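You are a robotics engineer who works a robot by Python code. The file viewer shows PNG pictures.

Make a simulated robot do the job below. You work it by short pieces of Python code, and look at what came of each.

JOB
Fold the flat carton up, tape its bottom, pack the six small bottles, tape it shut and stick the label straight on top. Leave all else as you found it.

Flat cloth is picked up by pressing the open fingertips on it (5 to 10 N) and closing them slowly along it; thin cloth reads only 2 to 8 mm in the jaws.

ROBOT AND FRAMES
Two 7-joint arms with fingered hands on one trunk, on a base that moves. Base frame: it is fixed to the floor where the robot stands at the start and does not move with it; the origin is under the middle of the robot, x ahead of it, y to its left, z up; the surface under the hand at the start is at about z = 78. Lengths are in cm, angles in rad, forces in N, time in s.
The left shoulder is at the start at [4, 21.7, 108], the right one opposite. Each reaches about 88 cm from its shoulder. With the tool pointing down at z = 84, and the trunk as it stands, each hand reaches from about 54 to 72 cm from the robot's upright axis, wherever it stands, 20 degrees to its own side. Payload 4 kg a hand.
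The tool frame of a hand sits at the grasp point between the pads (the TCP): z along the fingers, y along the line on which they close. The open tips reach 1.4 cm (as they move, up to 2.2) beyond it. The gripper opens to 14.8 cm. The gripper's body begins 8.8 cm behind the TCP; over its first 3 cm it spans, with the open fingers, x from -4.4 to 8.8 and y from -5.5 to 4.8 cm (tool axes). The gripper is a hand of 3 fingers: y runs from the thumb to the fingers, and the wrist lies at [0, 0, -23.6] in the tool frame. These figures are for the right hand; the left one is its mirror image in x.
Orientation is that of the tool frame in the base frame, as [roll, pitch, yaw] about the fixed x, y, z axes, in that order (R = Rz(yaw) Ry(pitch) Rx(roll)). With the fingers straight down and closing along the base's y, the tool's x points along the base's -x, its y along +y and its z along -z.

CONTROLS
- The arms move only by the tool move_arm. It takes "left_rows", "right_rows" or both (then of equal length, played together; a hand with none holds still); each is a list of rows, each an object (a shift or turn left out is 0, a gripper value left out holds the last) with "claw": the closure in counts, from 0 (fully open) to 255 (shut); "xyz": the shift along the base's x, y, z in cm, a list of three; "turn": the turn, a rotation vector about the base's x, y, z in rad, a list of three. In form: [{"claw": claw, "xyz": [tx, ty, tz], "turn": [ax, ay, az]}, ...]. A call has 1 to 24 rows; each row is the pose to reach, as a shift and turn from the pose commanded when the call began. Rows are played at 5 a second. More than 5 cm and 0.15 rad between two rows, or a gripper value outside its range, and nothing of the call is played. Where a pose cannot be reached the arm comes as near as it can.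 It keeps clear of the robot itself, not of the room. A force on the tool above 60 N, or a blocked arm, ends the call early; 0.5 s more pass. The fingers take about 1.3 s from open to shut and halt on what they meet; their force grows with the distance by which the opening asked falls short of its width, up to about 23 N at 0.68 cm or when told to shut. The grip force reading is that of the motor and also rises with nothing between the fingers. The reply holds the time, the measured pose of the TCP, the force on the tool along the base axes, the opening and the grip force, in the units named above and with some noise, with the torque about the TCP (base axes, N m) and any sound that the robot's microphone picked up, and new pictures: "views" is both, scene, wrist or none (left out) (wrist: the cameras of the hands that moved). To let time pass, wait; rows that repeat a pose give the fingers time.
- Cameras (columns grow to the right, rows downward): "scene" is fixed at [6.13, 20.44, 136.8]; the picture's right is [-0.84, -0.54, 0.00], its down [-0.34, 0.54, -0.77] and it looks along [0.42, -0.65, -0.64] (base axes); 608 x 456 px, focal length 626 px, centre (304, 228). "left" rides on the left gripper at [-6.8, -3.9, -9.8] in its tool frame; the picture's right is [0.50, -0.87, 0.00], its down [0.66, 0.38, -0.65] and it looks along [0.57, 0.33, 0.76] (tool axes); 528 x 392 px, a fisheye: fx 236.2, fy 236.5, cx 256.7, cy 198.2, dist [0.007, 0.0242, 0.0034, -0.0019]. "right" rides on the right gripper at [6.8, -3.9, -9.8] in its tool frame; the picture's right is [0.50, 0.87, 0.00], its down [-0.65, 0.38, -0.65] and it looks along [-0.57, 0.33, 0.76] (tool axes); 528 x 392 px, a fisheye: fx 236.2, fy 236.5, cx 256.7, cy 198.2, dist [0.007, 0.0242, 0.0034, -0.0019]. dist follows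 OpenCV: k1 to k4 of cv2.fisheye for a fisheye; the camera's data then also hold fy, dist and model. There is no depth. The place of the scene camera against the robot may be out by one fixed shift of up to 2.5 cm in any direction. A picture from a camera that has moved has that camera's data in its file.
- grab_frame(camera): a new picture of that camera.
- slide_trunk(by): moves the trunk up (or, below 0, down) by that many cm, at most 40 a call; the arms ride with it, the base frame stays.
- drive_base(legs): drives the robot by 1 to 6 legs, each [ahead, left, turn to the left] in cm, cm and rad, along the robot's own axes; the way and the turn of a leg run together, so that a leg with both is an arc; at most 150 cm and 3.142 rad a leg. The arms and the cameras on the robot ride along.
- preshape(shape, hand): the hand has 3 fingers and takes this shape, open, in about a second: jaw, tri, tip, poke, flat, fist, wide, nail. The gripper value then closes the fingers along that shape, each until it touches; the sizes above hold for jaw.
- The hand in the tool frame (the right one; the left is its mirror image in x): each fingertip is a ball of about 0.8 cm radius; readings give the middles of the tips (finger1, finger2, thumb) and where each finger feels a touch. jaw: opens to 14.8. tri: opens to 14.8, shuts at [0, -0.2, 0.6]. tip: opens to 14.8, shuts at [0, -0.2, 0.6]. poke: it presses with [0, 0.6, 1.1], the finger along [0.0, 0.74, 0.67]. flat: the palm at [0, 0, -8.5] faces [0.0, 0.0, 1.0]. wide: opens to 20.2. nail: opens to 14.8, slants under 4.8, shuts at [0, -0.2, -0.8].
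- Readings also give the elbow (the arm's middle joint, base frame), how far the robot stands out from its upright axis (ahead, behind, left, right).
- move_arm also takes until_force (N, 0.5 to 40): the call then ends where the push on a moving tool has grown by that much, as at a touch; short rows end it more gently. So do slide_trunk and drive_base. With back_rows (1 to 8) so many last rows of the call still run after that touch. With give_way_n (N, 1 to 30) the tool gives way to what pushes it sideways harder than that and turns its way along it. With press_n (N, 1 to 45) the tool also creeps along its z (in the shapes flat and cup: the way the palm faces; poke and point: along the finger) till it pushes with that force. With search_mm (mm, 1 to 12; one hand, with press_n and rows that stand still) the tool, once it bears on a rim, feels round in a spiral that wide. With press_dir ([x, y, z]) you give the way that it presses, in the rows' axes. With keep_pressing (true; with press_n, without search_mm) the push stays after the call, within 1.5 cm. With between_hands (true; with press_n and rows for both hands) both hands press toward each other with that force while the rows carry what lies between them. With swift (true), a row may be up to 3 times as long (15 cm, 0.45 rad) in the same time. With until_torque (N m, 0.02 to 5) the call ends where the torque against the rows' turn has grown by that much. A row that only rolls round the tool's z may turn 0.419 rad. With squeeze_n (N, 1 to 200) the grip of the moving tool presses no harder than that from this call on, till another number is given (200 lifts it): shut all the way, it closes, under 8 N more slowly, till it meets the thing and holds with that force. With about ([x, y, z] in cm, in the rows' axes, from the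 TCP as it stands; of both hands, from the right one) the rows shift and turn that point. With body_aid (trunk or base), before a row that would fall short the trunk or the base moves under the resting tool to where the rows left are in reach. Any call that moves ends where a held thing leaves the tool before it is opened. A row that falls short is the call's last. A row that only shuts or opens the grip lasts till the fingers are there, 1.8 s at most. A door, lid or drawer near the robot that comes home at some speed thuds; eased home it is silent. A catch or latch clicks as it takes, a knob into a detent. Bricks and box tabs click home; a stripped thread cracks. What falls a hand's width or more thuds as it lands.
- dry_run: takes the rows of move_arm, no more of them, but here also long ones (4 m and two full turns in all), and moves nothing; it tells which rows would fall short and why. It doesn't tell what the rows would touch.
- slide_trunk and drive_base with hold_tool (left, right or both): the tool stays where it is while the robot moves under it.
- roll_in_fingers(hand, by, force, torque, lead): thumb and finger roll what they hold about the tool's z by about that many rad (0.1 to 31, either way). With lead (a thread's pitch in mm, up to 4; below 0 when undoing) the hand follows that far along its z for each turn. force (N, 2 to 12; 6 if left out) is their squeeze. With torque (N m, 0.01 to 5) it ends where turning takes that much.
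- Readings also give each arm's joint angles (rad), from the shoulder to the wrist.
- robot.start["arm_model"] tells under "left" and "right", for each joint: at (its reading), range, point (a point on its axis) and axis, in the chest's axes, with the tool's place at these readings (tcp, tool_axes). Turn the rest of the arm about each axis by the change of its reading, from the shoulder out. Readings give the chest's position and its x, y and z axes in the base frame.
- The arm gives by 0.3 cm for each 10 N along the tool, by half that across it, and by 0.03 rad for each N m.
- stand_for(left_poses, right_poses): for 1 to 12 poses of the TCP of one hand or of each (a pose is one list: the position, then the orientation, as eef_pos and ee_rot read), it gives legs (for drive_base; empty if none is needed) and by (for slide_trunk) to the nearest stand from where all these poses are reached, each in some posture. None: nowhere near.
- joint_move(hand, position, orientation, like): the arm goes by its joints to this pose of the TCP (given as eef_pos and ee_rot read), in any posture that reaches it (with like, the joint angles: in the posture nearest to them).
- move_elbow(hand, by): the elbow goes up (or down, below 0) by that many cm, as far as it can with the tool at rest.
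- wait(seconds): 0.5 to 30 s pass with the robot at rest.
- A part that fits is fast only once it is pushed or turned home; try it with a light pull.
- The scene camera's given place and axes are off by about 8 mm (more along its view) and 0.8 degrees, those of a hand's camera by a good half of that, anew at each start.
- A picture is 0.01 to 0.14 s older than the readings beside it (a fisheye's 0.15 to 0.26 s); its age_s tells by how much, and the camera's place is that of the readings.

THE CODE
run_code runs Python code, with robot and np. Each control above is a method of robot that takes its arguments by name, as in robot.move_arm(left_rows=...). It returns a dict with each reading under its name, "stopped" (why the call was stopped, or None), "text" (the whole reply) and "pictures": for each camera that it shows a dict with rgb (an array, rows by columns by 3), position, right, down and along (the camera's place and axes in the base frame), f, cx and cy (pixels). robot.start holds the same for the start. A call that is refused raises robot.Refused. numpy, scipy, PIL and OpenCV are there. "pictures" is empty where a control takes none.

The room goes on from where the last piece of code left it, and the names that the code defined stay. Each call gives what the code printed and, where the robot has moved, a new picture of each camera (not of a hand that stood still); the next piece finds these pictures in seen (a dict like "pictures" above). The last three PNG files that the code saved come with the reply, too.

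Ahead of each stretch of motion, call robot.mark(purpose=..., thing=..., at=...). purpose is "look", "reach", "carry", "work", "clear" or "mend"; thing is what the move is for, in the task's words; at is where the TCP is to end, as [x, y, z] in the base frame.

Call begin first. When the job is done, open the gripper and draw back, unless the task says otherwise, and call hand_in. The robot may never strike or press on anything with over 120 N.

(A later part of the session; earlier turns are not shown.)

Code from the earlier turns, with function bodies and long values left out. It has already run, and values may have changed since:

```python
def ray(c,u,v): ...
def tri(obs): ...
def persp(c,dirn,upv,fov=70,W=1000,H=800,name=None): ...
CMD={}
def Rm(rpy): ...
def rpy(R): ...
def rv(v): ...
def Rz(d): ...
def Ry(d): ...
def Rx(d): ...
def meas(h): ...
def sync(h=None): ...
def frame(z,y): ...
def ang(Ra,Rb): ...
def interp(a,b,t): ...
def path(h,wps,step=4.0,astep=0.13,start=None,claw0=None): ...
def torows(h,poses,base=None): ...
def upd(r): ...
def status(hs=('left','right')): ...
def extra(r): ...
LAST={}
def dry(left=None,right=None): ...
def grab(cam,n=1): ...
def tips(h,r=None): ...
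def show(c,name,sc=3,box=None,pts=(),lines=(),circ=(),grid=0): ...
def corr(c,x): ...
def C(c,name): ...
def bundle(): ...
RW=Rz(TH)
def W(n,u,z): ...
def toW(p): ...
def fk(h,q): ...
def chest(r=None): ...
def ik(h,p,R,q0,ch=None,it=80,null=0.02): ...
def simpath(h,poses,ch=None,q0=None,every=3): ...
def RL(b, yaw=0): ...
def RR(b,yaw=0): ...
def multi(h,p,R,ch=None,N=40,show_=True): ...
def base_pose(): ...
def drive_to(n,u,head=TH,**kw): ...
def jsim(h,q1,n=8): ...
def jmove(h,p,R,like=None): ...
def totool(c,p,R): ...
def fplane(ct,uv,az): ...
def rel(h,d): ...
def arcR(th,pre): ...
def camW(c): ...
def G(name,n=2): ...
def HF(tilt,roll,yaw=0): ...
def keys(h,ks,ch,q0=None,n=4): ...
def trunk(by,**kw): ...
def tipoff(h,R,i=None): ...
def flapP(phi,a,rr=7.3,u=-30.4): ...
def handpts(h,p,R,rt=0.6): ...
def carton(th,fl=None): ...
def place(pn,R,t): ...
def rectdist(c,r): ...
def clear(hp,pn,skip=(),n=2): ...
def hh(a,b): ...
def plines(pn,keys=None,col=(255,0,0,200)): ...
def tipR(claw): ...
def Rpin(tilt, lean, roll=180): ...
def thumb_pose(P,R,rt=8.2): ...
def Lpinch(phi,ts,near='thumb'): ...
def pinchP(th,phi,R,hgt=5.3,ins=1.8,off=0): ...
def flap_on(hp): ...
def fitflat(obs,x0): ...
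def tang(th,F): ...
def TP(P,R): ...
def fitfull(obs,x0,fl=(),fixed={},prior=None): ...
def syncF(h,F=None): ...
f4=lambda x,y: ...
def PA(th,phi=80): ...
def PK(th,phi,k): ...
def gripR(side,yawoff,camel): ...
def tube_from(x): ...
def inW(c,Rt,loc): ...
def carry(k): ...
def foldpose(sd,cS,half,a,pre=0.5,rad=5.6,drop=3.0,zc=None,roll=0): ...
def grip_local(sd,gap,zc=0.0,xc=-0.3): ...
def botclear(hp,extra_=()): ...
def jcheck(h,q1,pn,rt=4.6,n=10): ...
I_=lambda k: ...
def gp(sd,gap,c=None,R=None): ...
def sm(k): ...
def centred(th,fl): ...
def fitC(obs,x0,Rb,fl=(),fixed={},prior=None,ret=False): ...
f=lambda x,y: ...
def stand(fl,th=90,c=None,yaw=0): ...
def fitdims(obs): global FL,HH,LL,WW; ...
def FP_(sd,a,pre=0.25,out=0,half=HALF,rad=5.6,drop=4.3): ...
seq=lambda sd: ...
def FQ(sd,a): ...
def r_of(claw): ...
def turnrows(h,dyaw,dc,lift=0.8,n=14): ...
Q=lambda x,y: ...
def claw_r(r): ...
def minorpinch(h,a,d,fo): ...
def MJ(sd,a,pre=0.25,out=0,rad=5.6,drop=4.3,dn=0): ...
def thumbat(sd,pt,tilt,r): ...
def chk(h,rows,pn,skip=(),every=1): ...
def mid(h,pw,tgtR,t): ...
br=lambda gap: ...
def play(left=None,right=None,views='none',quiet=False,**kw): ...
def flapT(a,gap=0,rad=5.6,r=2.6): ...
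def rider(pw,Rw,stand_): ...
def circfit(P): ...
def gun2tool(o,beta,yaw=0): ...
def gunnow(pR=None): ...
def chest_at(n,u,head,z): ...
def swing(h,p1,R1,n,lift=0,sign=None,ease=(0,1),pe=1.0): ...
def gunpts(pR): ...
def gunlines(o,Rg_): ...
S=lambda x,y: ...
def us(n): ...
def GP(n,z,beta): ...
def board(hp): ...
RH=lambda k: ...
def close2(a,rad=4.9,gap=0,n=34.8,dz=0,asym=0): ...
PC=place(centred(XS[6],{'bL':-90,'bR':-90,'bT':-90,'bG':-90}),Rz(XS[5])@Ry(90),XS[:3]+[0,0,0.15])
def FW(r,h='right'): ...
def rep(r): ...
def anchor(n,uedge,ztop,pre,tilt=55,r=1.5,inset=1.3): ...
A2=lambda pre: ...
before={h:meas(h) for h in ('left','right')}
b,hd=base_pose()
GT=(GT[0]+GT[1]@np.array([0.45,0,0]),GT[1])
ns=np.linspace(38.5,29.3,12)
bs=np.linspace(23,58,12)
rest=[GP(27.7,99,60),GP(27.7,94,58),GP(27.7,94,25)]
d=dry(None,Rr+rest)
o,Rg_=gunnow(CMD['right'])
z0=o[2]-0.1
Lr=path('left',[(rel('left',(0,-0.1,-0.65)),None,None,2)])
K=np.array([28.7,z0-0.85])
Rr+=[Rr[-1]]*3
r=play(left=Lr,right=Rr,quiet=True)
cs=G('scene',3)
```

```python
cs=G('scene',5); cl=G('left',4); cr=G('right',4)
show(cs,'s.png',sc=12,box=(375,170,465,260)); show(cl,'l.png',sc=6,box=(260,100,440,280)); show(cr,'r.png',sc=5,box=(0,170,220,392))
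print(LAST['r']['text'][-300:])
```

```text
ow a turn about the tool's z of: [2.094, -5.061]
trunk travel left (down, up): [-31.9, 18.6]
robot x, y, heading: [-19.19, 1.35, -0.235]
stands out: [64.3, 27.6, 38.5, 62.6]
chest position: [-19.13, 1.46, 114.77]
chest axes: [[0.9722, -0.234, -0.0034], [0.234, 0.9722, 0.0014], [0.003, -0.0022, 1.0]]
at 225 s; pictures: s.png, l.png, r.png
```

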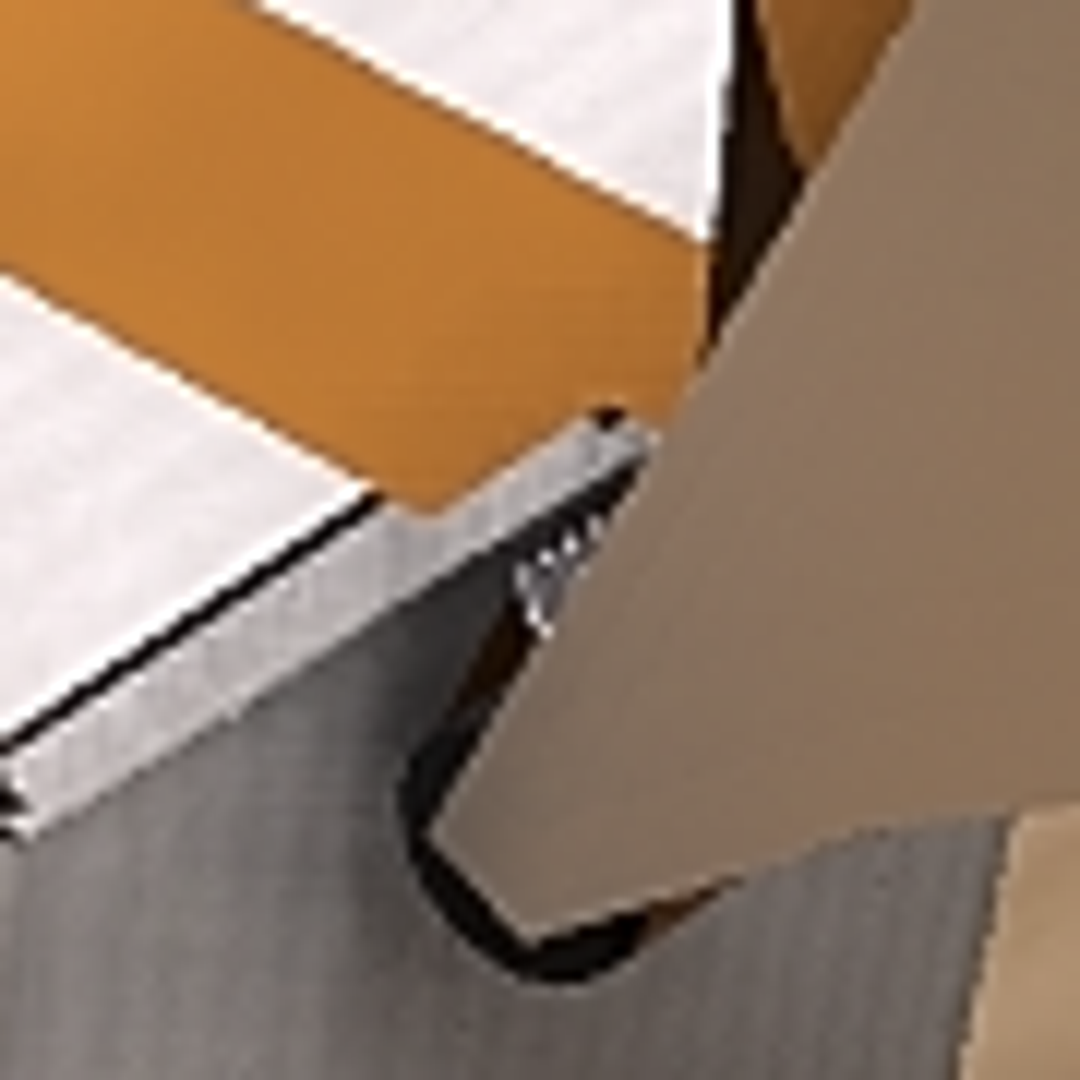

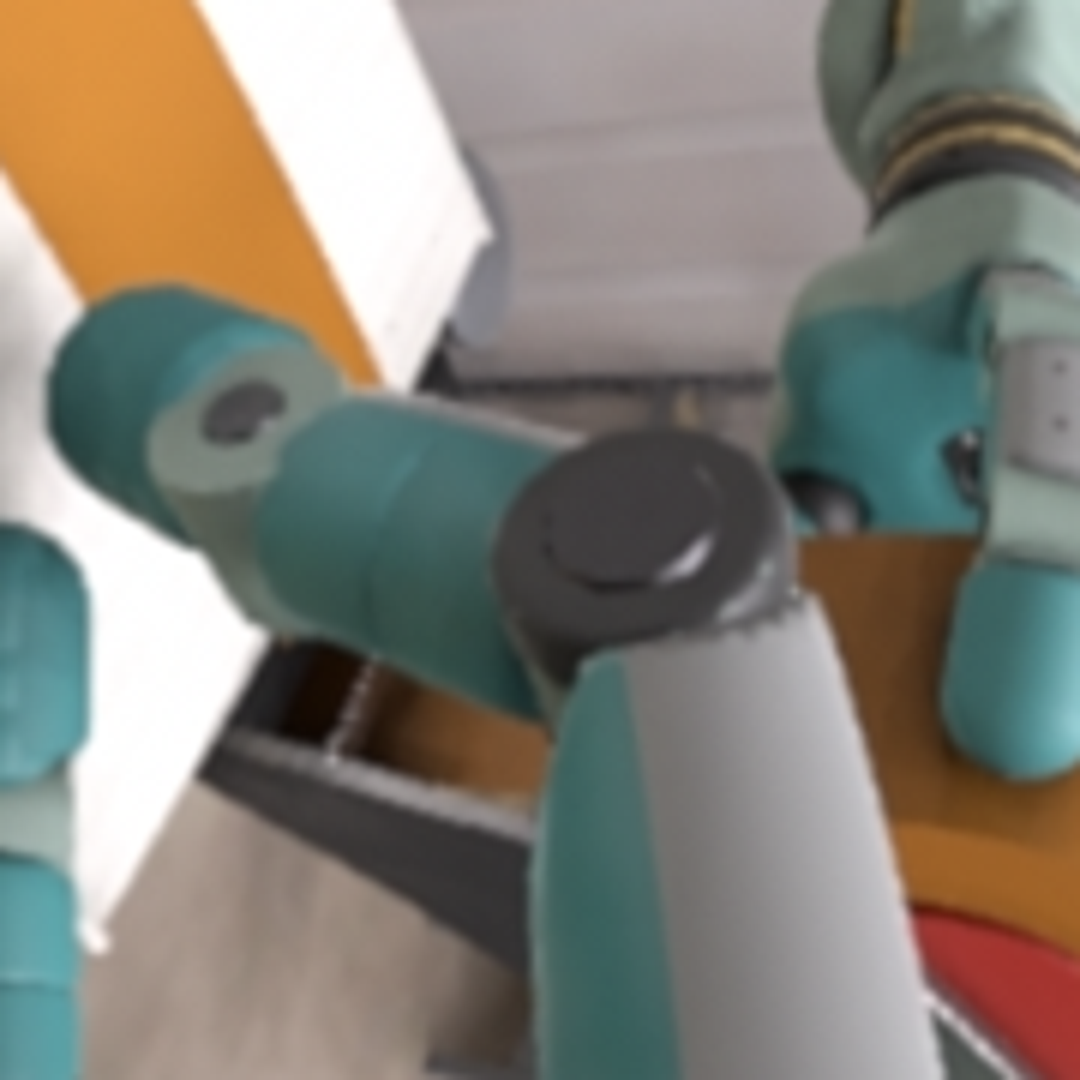

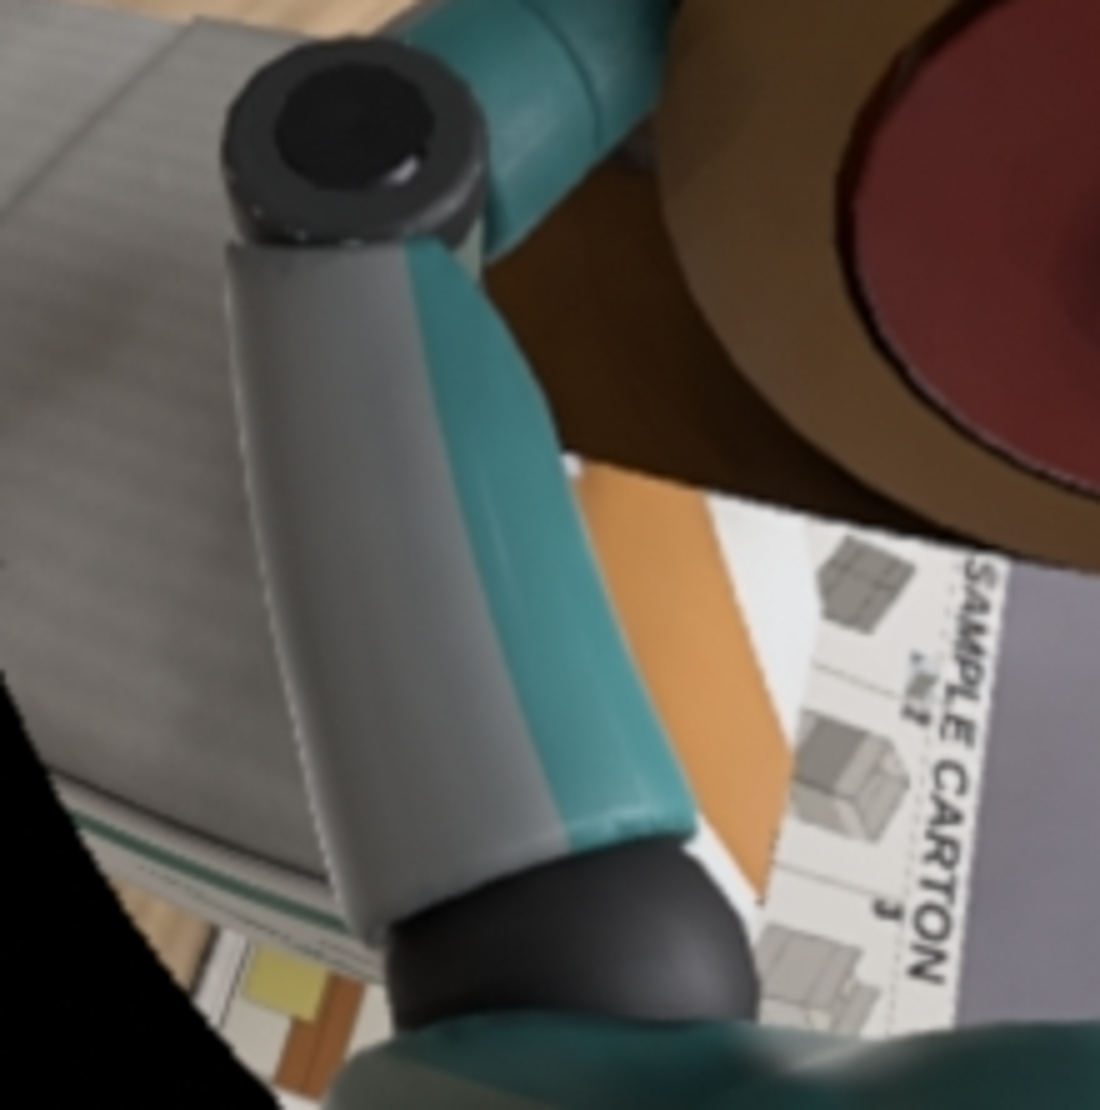

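```python
robot.mark(purpose='mend',thing='press the tape round the near edge',at=[float(x) for x in GP(28.2,98.7,60)[0]])
Lr=path('left',[(rel('left',(0,-0.05,-0.25)),None,None,2)])
Rr=[GP(27.75,98.1,60),GP(27.8,98.8,60)]
r=play(left=Lr,right=Rr,quiet=True); rep(r)
r=play(right=[Rr[-1]]*5,quiet=True,press_n=7,press_dir=[float(x) for x in W(1,0,0)]); rep(r); extra(r)
cs=G('scene',5); show(cs,'s.png',sc=10,box=(365,160,475,260))
```

```text
roller [ 27.78 -20.49  98.85] beta 60.1 Fr [-1.3 -0.  -0.6] Tr [-0.02 -0.01  0.  ] Fl [ 0.9  1.5 18.2] gf 23.3 None
roller [ 27.81 -20.43  98.71] beta 59.2 Fr [-3.4 -0.2  0.1] Tr [-0.05  0.4  -0.09] Fl [ 1.   1.4 17. ] gf 23.4 None
  >> heard: rip
   > left_mean force: [1.29, 1.12, 17.04]
   > left_touch: [[-1.55, 1.33, 1.23], [1.55, 1.43, 1.13], -]
   > right_mean force: [-3.38, 0.58, -3.84]
   > right_touch: [[4.84, 2.78, 0.57], [-4.18, 2.65, 0.59], [0.06, -5.41, 0.59]]
   > right joints allow a turn about the tool's z of: [2.094, -5.061]
   > heard: rip
at 228 s; pictures: scene, right, s.png
```

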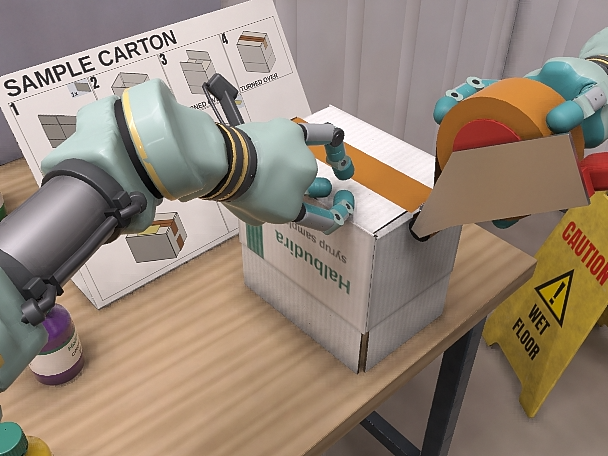

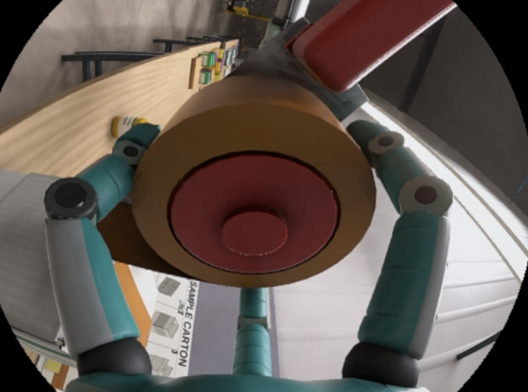

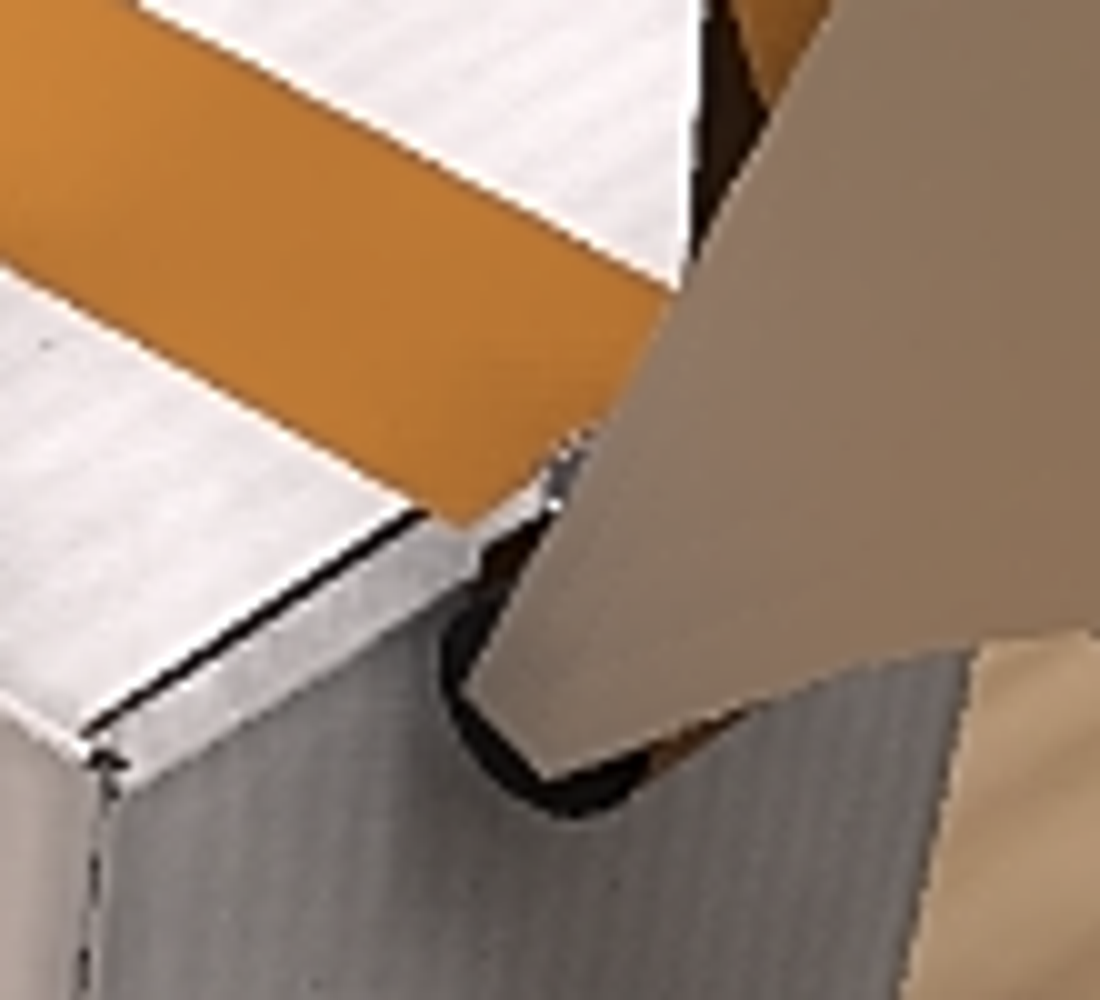

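```python
robot.mark(purpose='work',thing='tape down the near wall',at=[float(x) for x in GP(28,94,58)[0]])
syncF('right',LAST['r']['right_mean force'])
p0,R0=CMD['right']
Rr=[(p0+W(0.15,0,0),R0,255)]+[(p0+W(0.2,0,-z),R0,255) for z in np.linspace(0.6,4.7,8)]; Rr+=[Rr[-1]]*2
r=play(right=Rr,quiet=True,press_n=6,press_dir=[float(x) for x in W(1,0,0)]); rep(r); extra(r)
cs=G('scene',5); show(cs,'s.png',sc=7,box=(350,160,500,310))
```

```text
roller [ 27.94 -20.43  94.11] beta 58.8 Fr [-6.2  0.3  0.4] Tr [ 0.03  0.57 -0.06] Fl [ 1.4  0.1 17.6] gf 22.9 None
  >> heard: rip
   > left_mean force: [1.35, -0.17, 17.58]
   > left_touch: [[-1.63, 1.5, 1.09], [1.48, 1.36, 1.1], -]
   > right_mean force: [-5.93, 1.71, -3.52]
   > right_touch: [[4.8, 2.8, 0.61], [-4.2, 2.66, 0.65], [0.12, -5.47, 0.62]]
   > right joints allow a turn about the tool's z of: [2.269, -4.887]
   > heard: rip
at 231 s; pictures: scene, right, s.png
```

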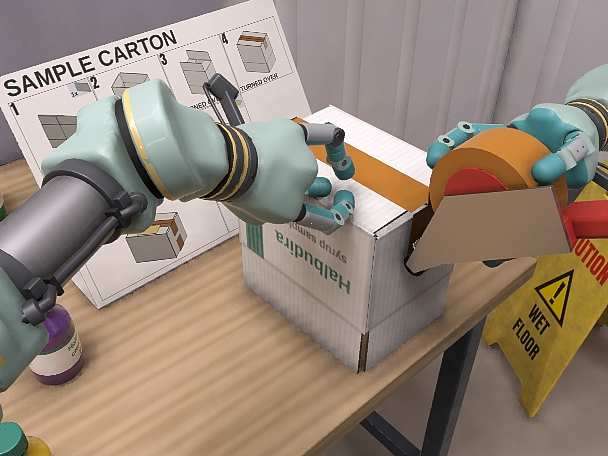

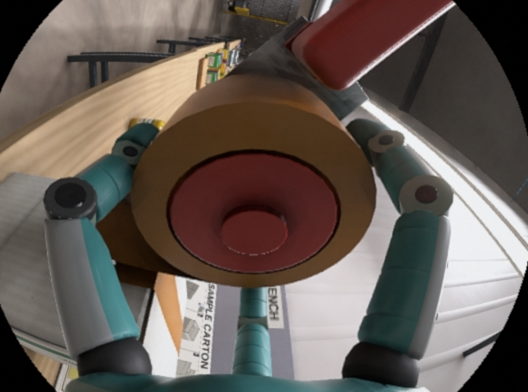

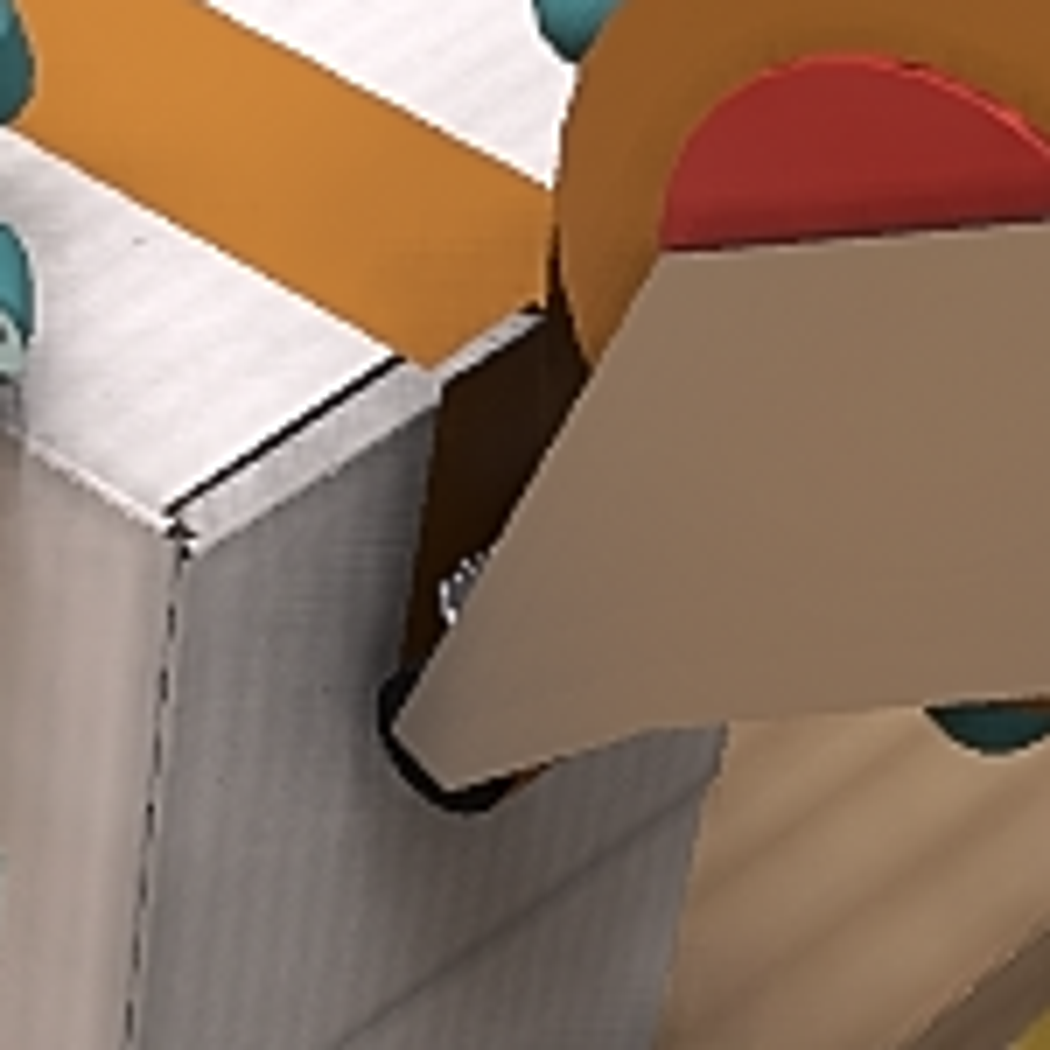

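```python
robot.mark(purpose='work',thing='cut the tape with the blade',at=[float(x) for x in GP(27.9,94,34)[0]])
syncF('right',LAST['r']['right_mean force'])
o,Rg_=gunnow(CMD['right']); print(o)
Rr=[(*gun2tool(o+[-0.03*i,0,0],b),255) for i,b in enumerate((54,48,43,38,34))]; Rr+=[Rr[-1]]*2
r=play(right=Rr,quiet=True); rep(r)
cs=G('scene',3); show(cs,'s.png',sc=6,box=(330,130,500,310))
Rr=[(*gun2tool(o+[-d,0,-0.3*d],34),255) for d in (0.6,1.4,2.4,3.5,3.5,3.5)]
r=play(right=Rr,quiet=True); rep(r)
cs=G('scene',3); show(cs,'a.png',sc=6,box=(330,130,500,310))
```

```text
[ 28.21 -20.44  94.26]
roller [ 27.68 -20.47  94.  ] beta 32.8 Fr [-8.2 -0.4  1.5] Tr [-0.07  0.7  -0.2 ] Fl [ 2.9  0.6 17.7] gf 22.6 None
  >> heard: snap
roller [ 24.93 -20.59  92.88] beta 34.3 Fr [-0.1  0.1 -0.2] Tr [-0.   -0.08  0.01] Fl [ 3.   0.7 18.1] gf 23.3 None
at 235 s; pictures: scene, right, s.png, a.png
```

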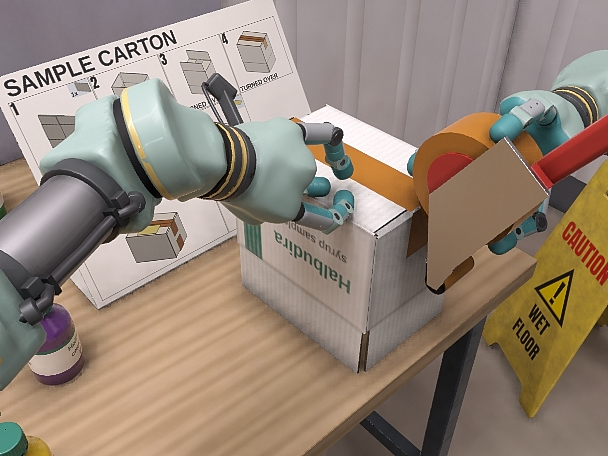

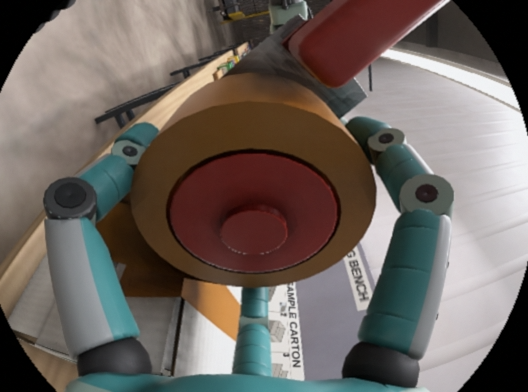

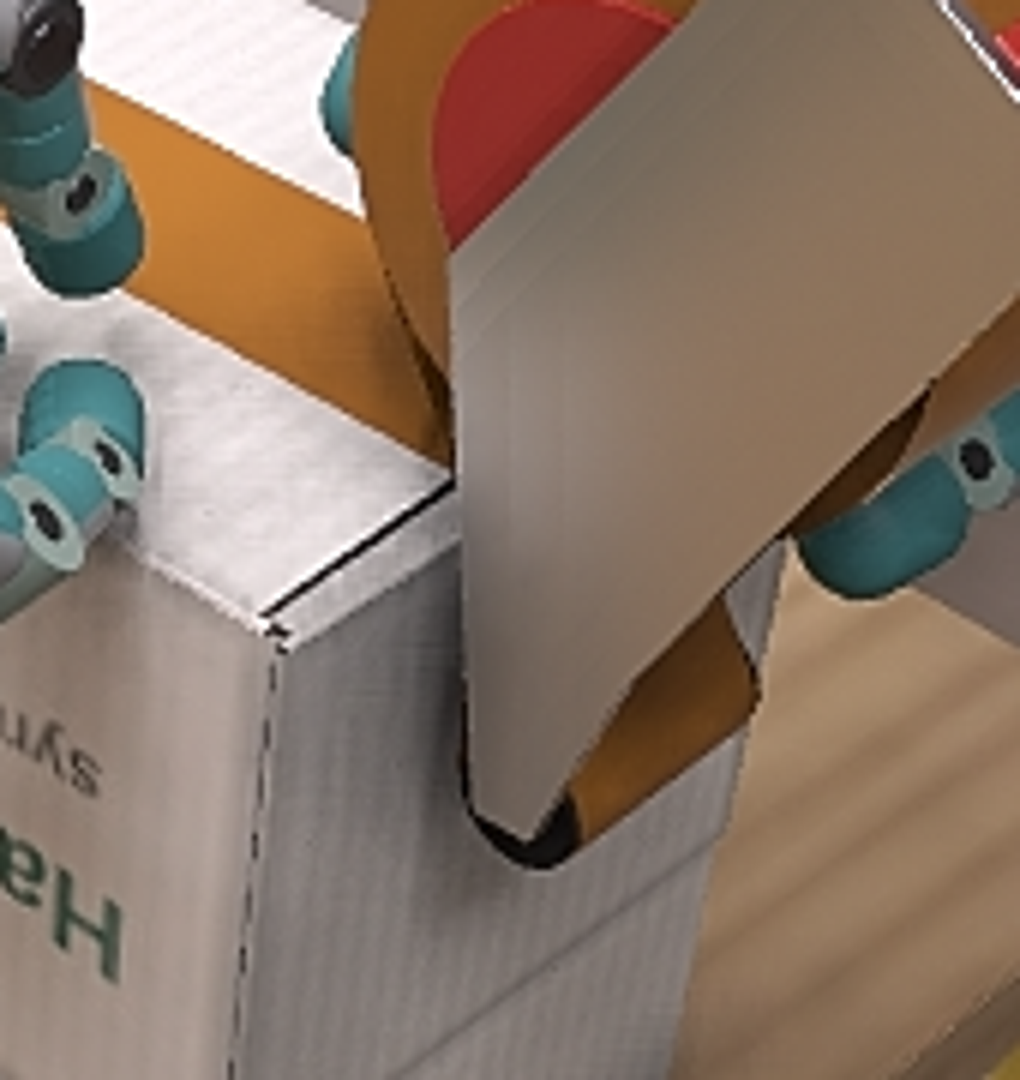

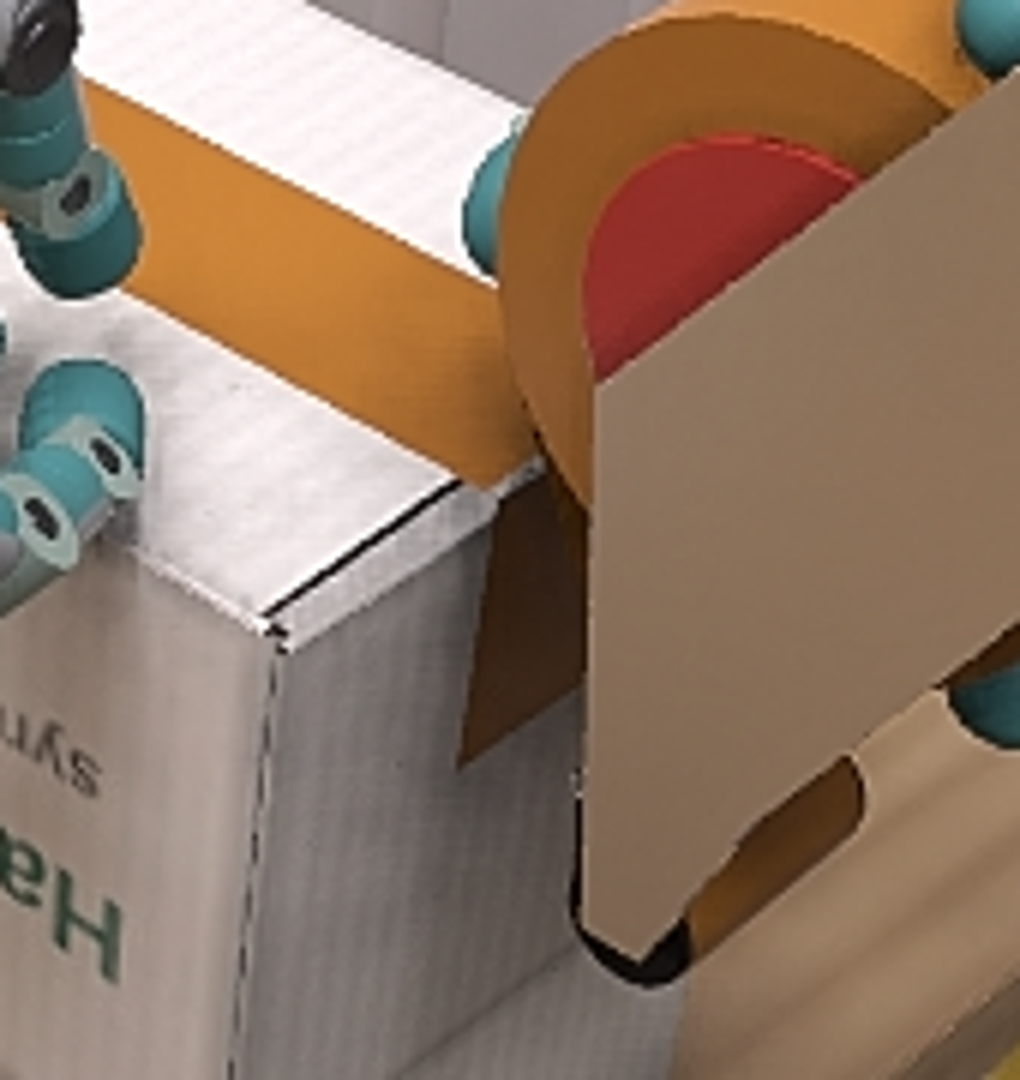

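```python
syncF('left',LAST['r']['left_mean force']); sync('right')
def gunflat(rollc,azA):
    """gun lying on its side, roll centre at rollc, handle toward azimuth azA (W frame)"""
    a=np.radians(azA); A=np.array([np.cos(a),np.sin(a),0]); B=np.cross([0,0,1],A); Rg_=RW@np.stack([A,B,[0,0,1]],1); R=Rg_@GT[1].T
    o=np.array(rollc)-10.5*A+5.96*B
    return W(*o)-R@GT[0],R
BF=(-6.,-12.,0.)
pD,RD=gunflat((44,-1.5,81.15),180); print(toW(pD))
pRt,RRt=rider(toW(pD)+[0,0,15],RD,BF); print(toW(pRt))
pLt,RLt=rider((40,24,108),HF(40,90,270),BF); print(toW(pLt))
Lr=path('left',[(rel('left',(0,0.3,2.5)),None,None,2),(W(33,0,107),None,None,3),(pLt,RLt,None,7)])
sw=swing('right',pRt,RRt,16,pe=1.0)
Rr=[]
for i,(p,R,c) in enumerate(sw):
    t=(i+1)/16; q=toW(CMD['right'][0])+(toW(pRt)-toW(CMD['right'][0]))*np.array([t**1.5,t**1.5,t]); q[2]+=11.5*np.sin(np.pi*t**0.8)
    Rr.append((W(*q),R,255))
for i,k in enumerate(Rr):
    g_=gunpts(k); a=Lr[min(i,len(Lr)-1)]
    print(i,toW(k[0]).round(0),clear(RH(k),PC,(),1),'hend',g_[-1][0].round(0),hh(RH(k),handpts('left',a[0],a[1],1.5)),botclear(RH(k)))
d=dry(Lr,Rr)
ch=chest_at(*BF,115); keys('right',[('above',pD+[0,0,15],RD),('down',pD,RD)],ch,[1.8,0.3,-2,1.4,-1.6,1.3,1.5])
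```

```text
[44.09 -1.55 80.88]
[31.17  7.05 95.88]
[ 27.29  32.63 108.  ]
tilt 90 roll -56
0 [ 24. -20. 108.] [(-0.1, 'roller', 'L')] hend [ 11. -19. 121.] (5.6, 'fb2', 'th1') (37.7, 'roller', 'p1')
1 [ 24. -19. 110.] [(-1.0, 'roller', 'L')] hend [ 10. -17. 122.] (5.3, 'fb2', 'th1') (37.8, 'roller', 'p1')
2 [ 25. -18. 112.] [(-1.4, 'roller', 'bG')] hend [ 10. -15. 122.] (6.4, 'roll', 'th0') (37.8, 'roller', 'p1')
3 [ 25. -17. 112.] [(-0.3, 'roller', 'bG')] hend [ 10. -13. 122.] (7.1, 'roll', 'th1') (37.5, 'roller', 'p1')
4 [ 25. -15. 113.] [(0.9, 'roller', 'bG')] hend [  9. -11. 121.] (7.9, 'roll', 'th1') (36.9, 'roller', 'p1')
5 [ 26. -14. 113.] [(1.7, 'roller', 'bG')] hend [  9. -10. 120.] (8.7, 'roll', 'th2') (35.8, 'roll', 'y1')
6 [ 26. -12. 112.] [(2.1, 'roller', 'bT')] hend [  9.  -8. 118.] (9.7, 'roll', 'th2') (34.2, 'roll', 'y1')
7 [ 26. -11. 112.] [(2.2, 'roller', 'bT')] hend [  9.  -6. 116.] (10.8, 'roll', 'th2') (32.2, 'roll', 'y1')
8 [ 27.  -9. 110.] [(2.0, 'roller', 'bT')] hend [  9.  -5. 114.] (11.8, 'roll', 'th2') (29.9, 'roll', 'y1')
9 [ 28.  -7. 109.] [(1.5, 'roller', 'bT')] hend [ 10.  -3. 111.] (13.0, 'roll', 'th2') (27.4, 'roll', 'y1')
10 [ 28.  -5. 107.] [(0.8, 'roller', 'T')] hend [ 10.  -2. 109.] (14.4, 'roll', 'th2') (24.6, 'roll', 'y1')
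11 [ 29.  -3. 105.] [(1.0, 'roller', 'T')] hend [ 10.  -1. 106.] (15.9, 'roll', 'th2') (21.7, 'roll', 'y1')
12 [ 29.  -0. 103.] [(2.7, 'roller', 'T')] hend [ 11.   0. 103.] (17.6, 'roll', 'th2') (18.6, 'roll', 'y1')
13 [ 30.   2. 101.] [(5.2, 'roller', 'T')] hend [ 12.   2. 101.] (19.4, 'roll', 'th2') (15.3, 'roll', 'y1')
14 [31.  5. 98.] [(8.2, 'roller', 'T')] hend [12.  3. 98.] (21.4, 'roll', 'th2') (12.1, 'roll', 'y1')
15 [31.  7. 96.] [(11.3, 'roller', 'T')] hend [13.  5. 96.] (19.2, 'body', 'th0') (8.6, 'fb2', 'y1')
every row is in reach
left fingertips at the last pose, as now bent (base frame): [[35.1, 25.9, 106.5], [32.6, 26.4, 106.6], [33.5, 24.5, 107.9]]
right fingertips at the last pose, as now bent (base frame): [[26.7, 2.9, 95.4], [36.5, 2.8, 95.4], [31.9, -5.9, 95.4]]
above    [ 1.89 -0.11 -1.94  1.25 -1.58  1.55  2.13] err 0.0 0.00 elbow [ 33. -27. 125.] wrist [ 44.  -2. 119.]
down     [ 1.55 -0.12 -1.94  1.19 -1.85  1.44  2.23] err 0.0 0.00 elbow [ 34. -26. 114.] wrist [ 44.  -2. 104.]
at 235 s; pictures: scene
```

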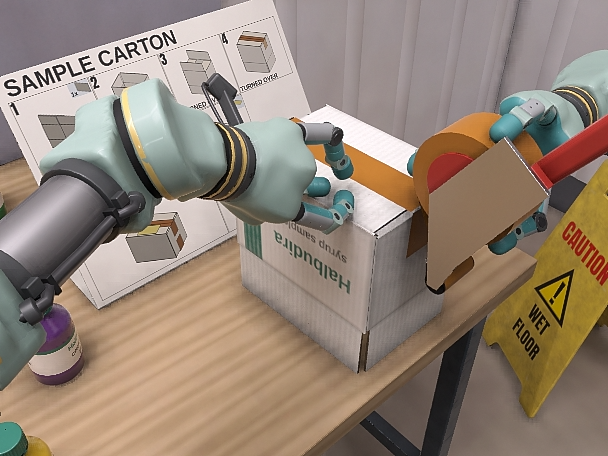

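```python
BF=(-6.,-9.,0.)
pRt,RRt=rider(toW(pD)+[0,0,16],RD,BF); pLt,RLt=rider((40,24,108),HF(40,90,270),BF)
Lr=path('left',[(rel('left',(0,0.3,2.5)),None,None,2),(W(33,0,107),None,None,3),(pLt,RLt,None,7)])
q0=toW(CMD['right'][0]); R0=CMD['right'][1]
first=path('right',[(W(*(q0+[0,0.3,4.5])),None,255,2),(W(*(q0+[2,1,9.5])),None,255,2)])
save=CMD['right']; CMD['right']=first[-1][:2]; sw=swing('right',pRt,RRt,14); q1=toW(CMD['right'][0]); CMD['right']=save
Rr=list(first)
for i,(p,R,c) in enumerate(sw):
    t=(i+1)/14; q=q1+(toW(pRt)-q1)*np.array([t**0.6,t,t**2.2]); q[2]+=1.5*np.sin(np.pi*t); Rr.append((W(*q),R,255))
for i,k in enumerate(Rr):
    g_=gunpts(k); a=Lr[min(i,len(Lr)-1)]
    print(i,toW(k[0]).round(0),clear(RH(k),PC,(),1),'hend',g_[-1][0].round(0),hh(RH(k),handpts('left',a[0],a[1],1.5))[0],botclear(RH(k))[0])
d=dry(Lr,Rr)
```

```text
tilt 90 roll -56
0 [ 24. -20. 107.] [(0.8, 'roller', 'L')] hend [ 12. -20. 121.] 5.6 37.4
1 [ 24. -20. 109.] [(0.8, 'roller', 'L')] hend [ 12. -20. 123.] 5.8 37.7
2 [ 25. -20. 112.] [(-0.1, 'roller', 'bG')] hend [ 13. -20. 125.] 7.1 37.3
3 [ 26. -19. 114.] [(0.7, 'roller', 'bG')] hend [ 14. -19. 128.] 8.8 37.2
4 [ 27. -18. 115.] [(0.5, 'roller', 'bT')] hend [ 14. -16. 127.] 9.3 36.0
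5 [ 28. -16. 115.] [(1.0, 'roller', 'bT')] hend [ 13. -14. 126.] 10.3 35.1
6 [ 28. -14. 115.] [(1.6, 'roller', 'bT')] hend [ 13. -11. 125.] 11.6 34.2
7 [ 28. -13. 114.] [(2.0, 'roller', 'bT')] hend [ 13.  -9. 123.] 13.1 33.3
8 [ 29. -11. 114.] [(2.4, 'roller', 'bT')] hend [ 13.  -7. 121.] 14.6 32.3
9 [ 29.  -9. 113.] [(2.7, 'roller', 'bT')] hend [ 12.  -5. 119.] 16.2 31.2
10 [ 29.  -8. 112.] [(2.7, 'roller', 'bT')] hend [ 12.  -3. 117.] 17.9 29.4
11 [ 30.  -6. 111.] [(2.5, 'roller', 'bT')] hend [ 12.  -2. 114.] 19.7 27.3
12 [ 30.  -4. 109.] [(2.2, 'roller', 'T')] hend [ 12.  -1. 111.] 21.6 25.0
13 [ 30.  -3. 107.] [(2.2, 'roller', 'T')] hend [ 12.  -0. 109.] 23.7 22.5
14 [ 30.  -1. 105.] [(2.7, 'roller', 'T')] hend [ 12.   0. 106.] 22.2 19.8
15 [ 31.   1. 103.] [(4.0, 'roller', 'T')] hend [ 12.   1. 103.] 21.0 17.1
16 [ 31.   2. 100.] [(6.0, 'roller', 'T')] hend [ 13.   1. 100.] 20.1 14.3
17 [31.  4. 97.] [(8.3, 'roller', 'T')] hend [13.  2. 97.] 19.3 11.4
every row is in reach
left fingertips at the last pose, as now bent (base frame): [[34.4, 23.0, 106.5], [31.9, 23.5, 106.6], [32.8, 21.6, 107.9]]
right fingertips at the last pose, as now bent (base frame): [[26.0, 0.0, 96.4], [35.8, -0.1, 96.4], [31.2, -8.9, 96.4]]
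at 235 s; pictures: scene
```

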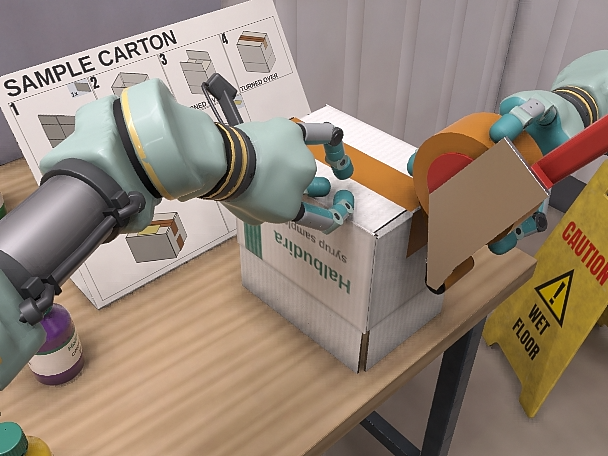

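```python
Rr=[(p+W(-0.6 if i<3 else 0,0,1.5*min(1,(i+1)/3,(17-i)/3)),R,c) for i,(p,R,c) in enumerate(Rr)]
robot.mark(purpose='carry',thing='lay the tape gun down beside the carton',at=[float(x) for x in pD])
r=play(left=Lr,right=Rr)
cs=G('scene',4); show(cs,'s.png',sc=2.2)
```

```text
> right_touch: [[4.89, 2.81, 0.61], [-4.22, 2.57, 0.6], [0.14, -5.24, 0.58]]
   > left joints allow a turn about the tool's z of: [1.222, -4.712]
   > right joints allow a turn about the tool's z of: [0.873, -5.061]
left p [ 33.    23.06 107.34] z [-0.15 -0.62 -0.77] y [ 0.17  0.75 -0.64] F [0.6, 0.5, -0.2] T [-0.02, -0.02, -0.02] gap 1.25 gf 0.0 q [1.887, 1.203, -1.653, 1.557, -1.396, 1.833, -1.731] err 0.77 0.006
right p [31.34 -2.91 96.99] z [-0.    0.01 -1.  ] y [0.01 1.   0.01] F [0.8, 0.1, -4.0] T [0.04, -0.09, 0.01] gap 9.94 gf 23.4 q [2.014, -0.07, -2.086, 1.335, -1.372, 1.414, 2.108] err 0.20 0.004
at 240 s; pictures: scene, right, left, s.png
```

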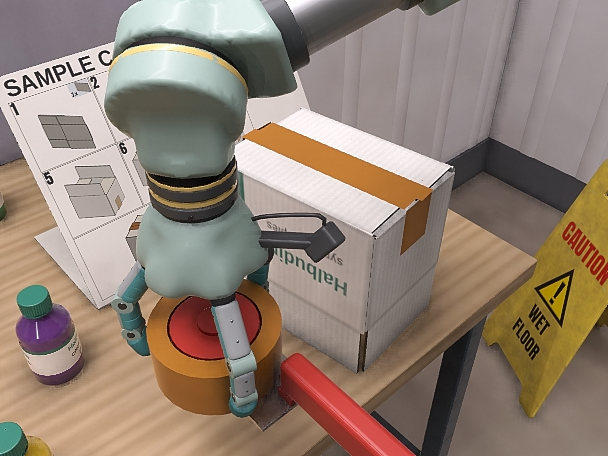

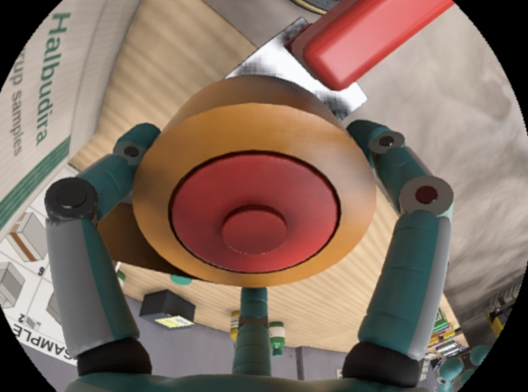

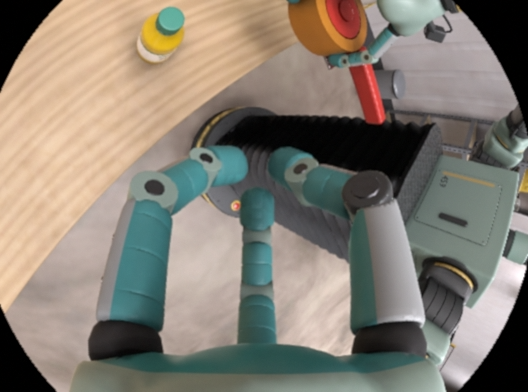

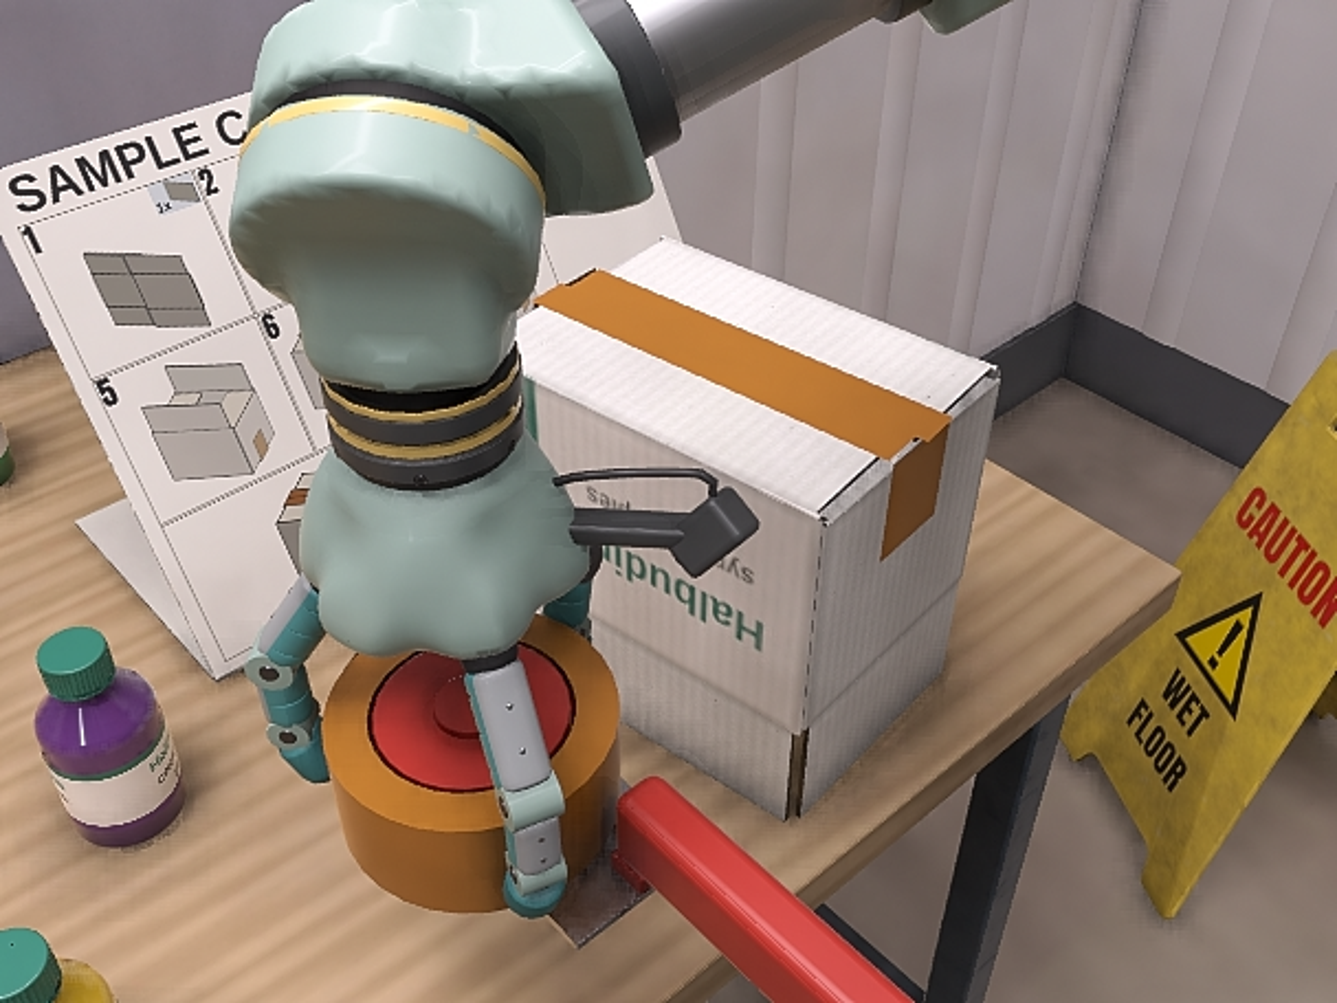

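```python
show(cs,'s.png',sc=4,box=(215,85,490,390),grid=20)
cr=G('right',3); show(cr,'r.png',sc=2.4,grid=40,lines=plines(PC,['T','tT']))
```

```text
at 240 s; pictures: s.png, r.png
```

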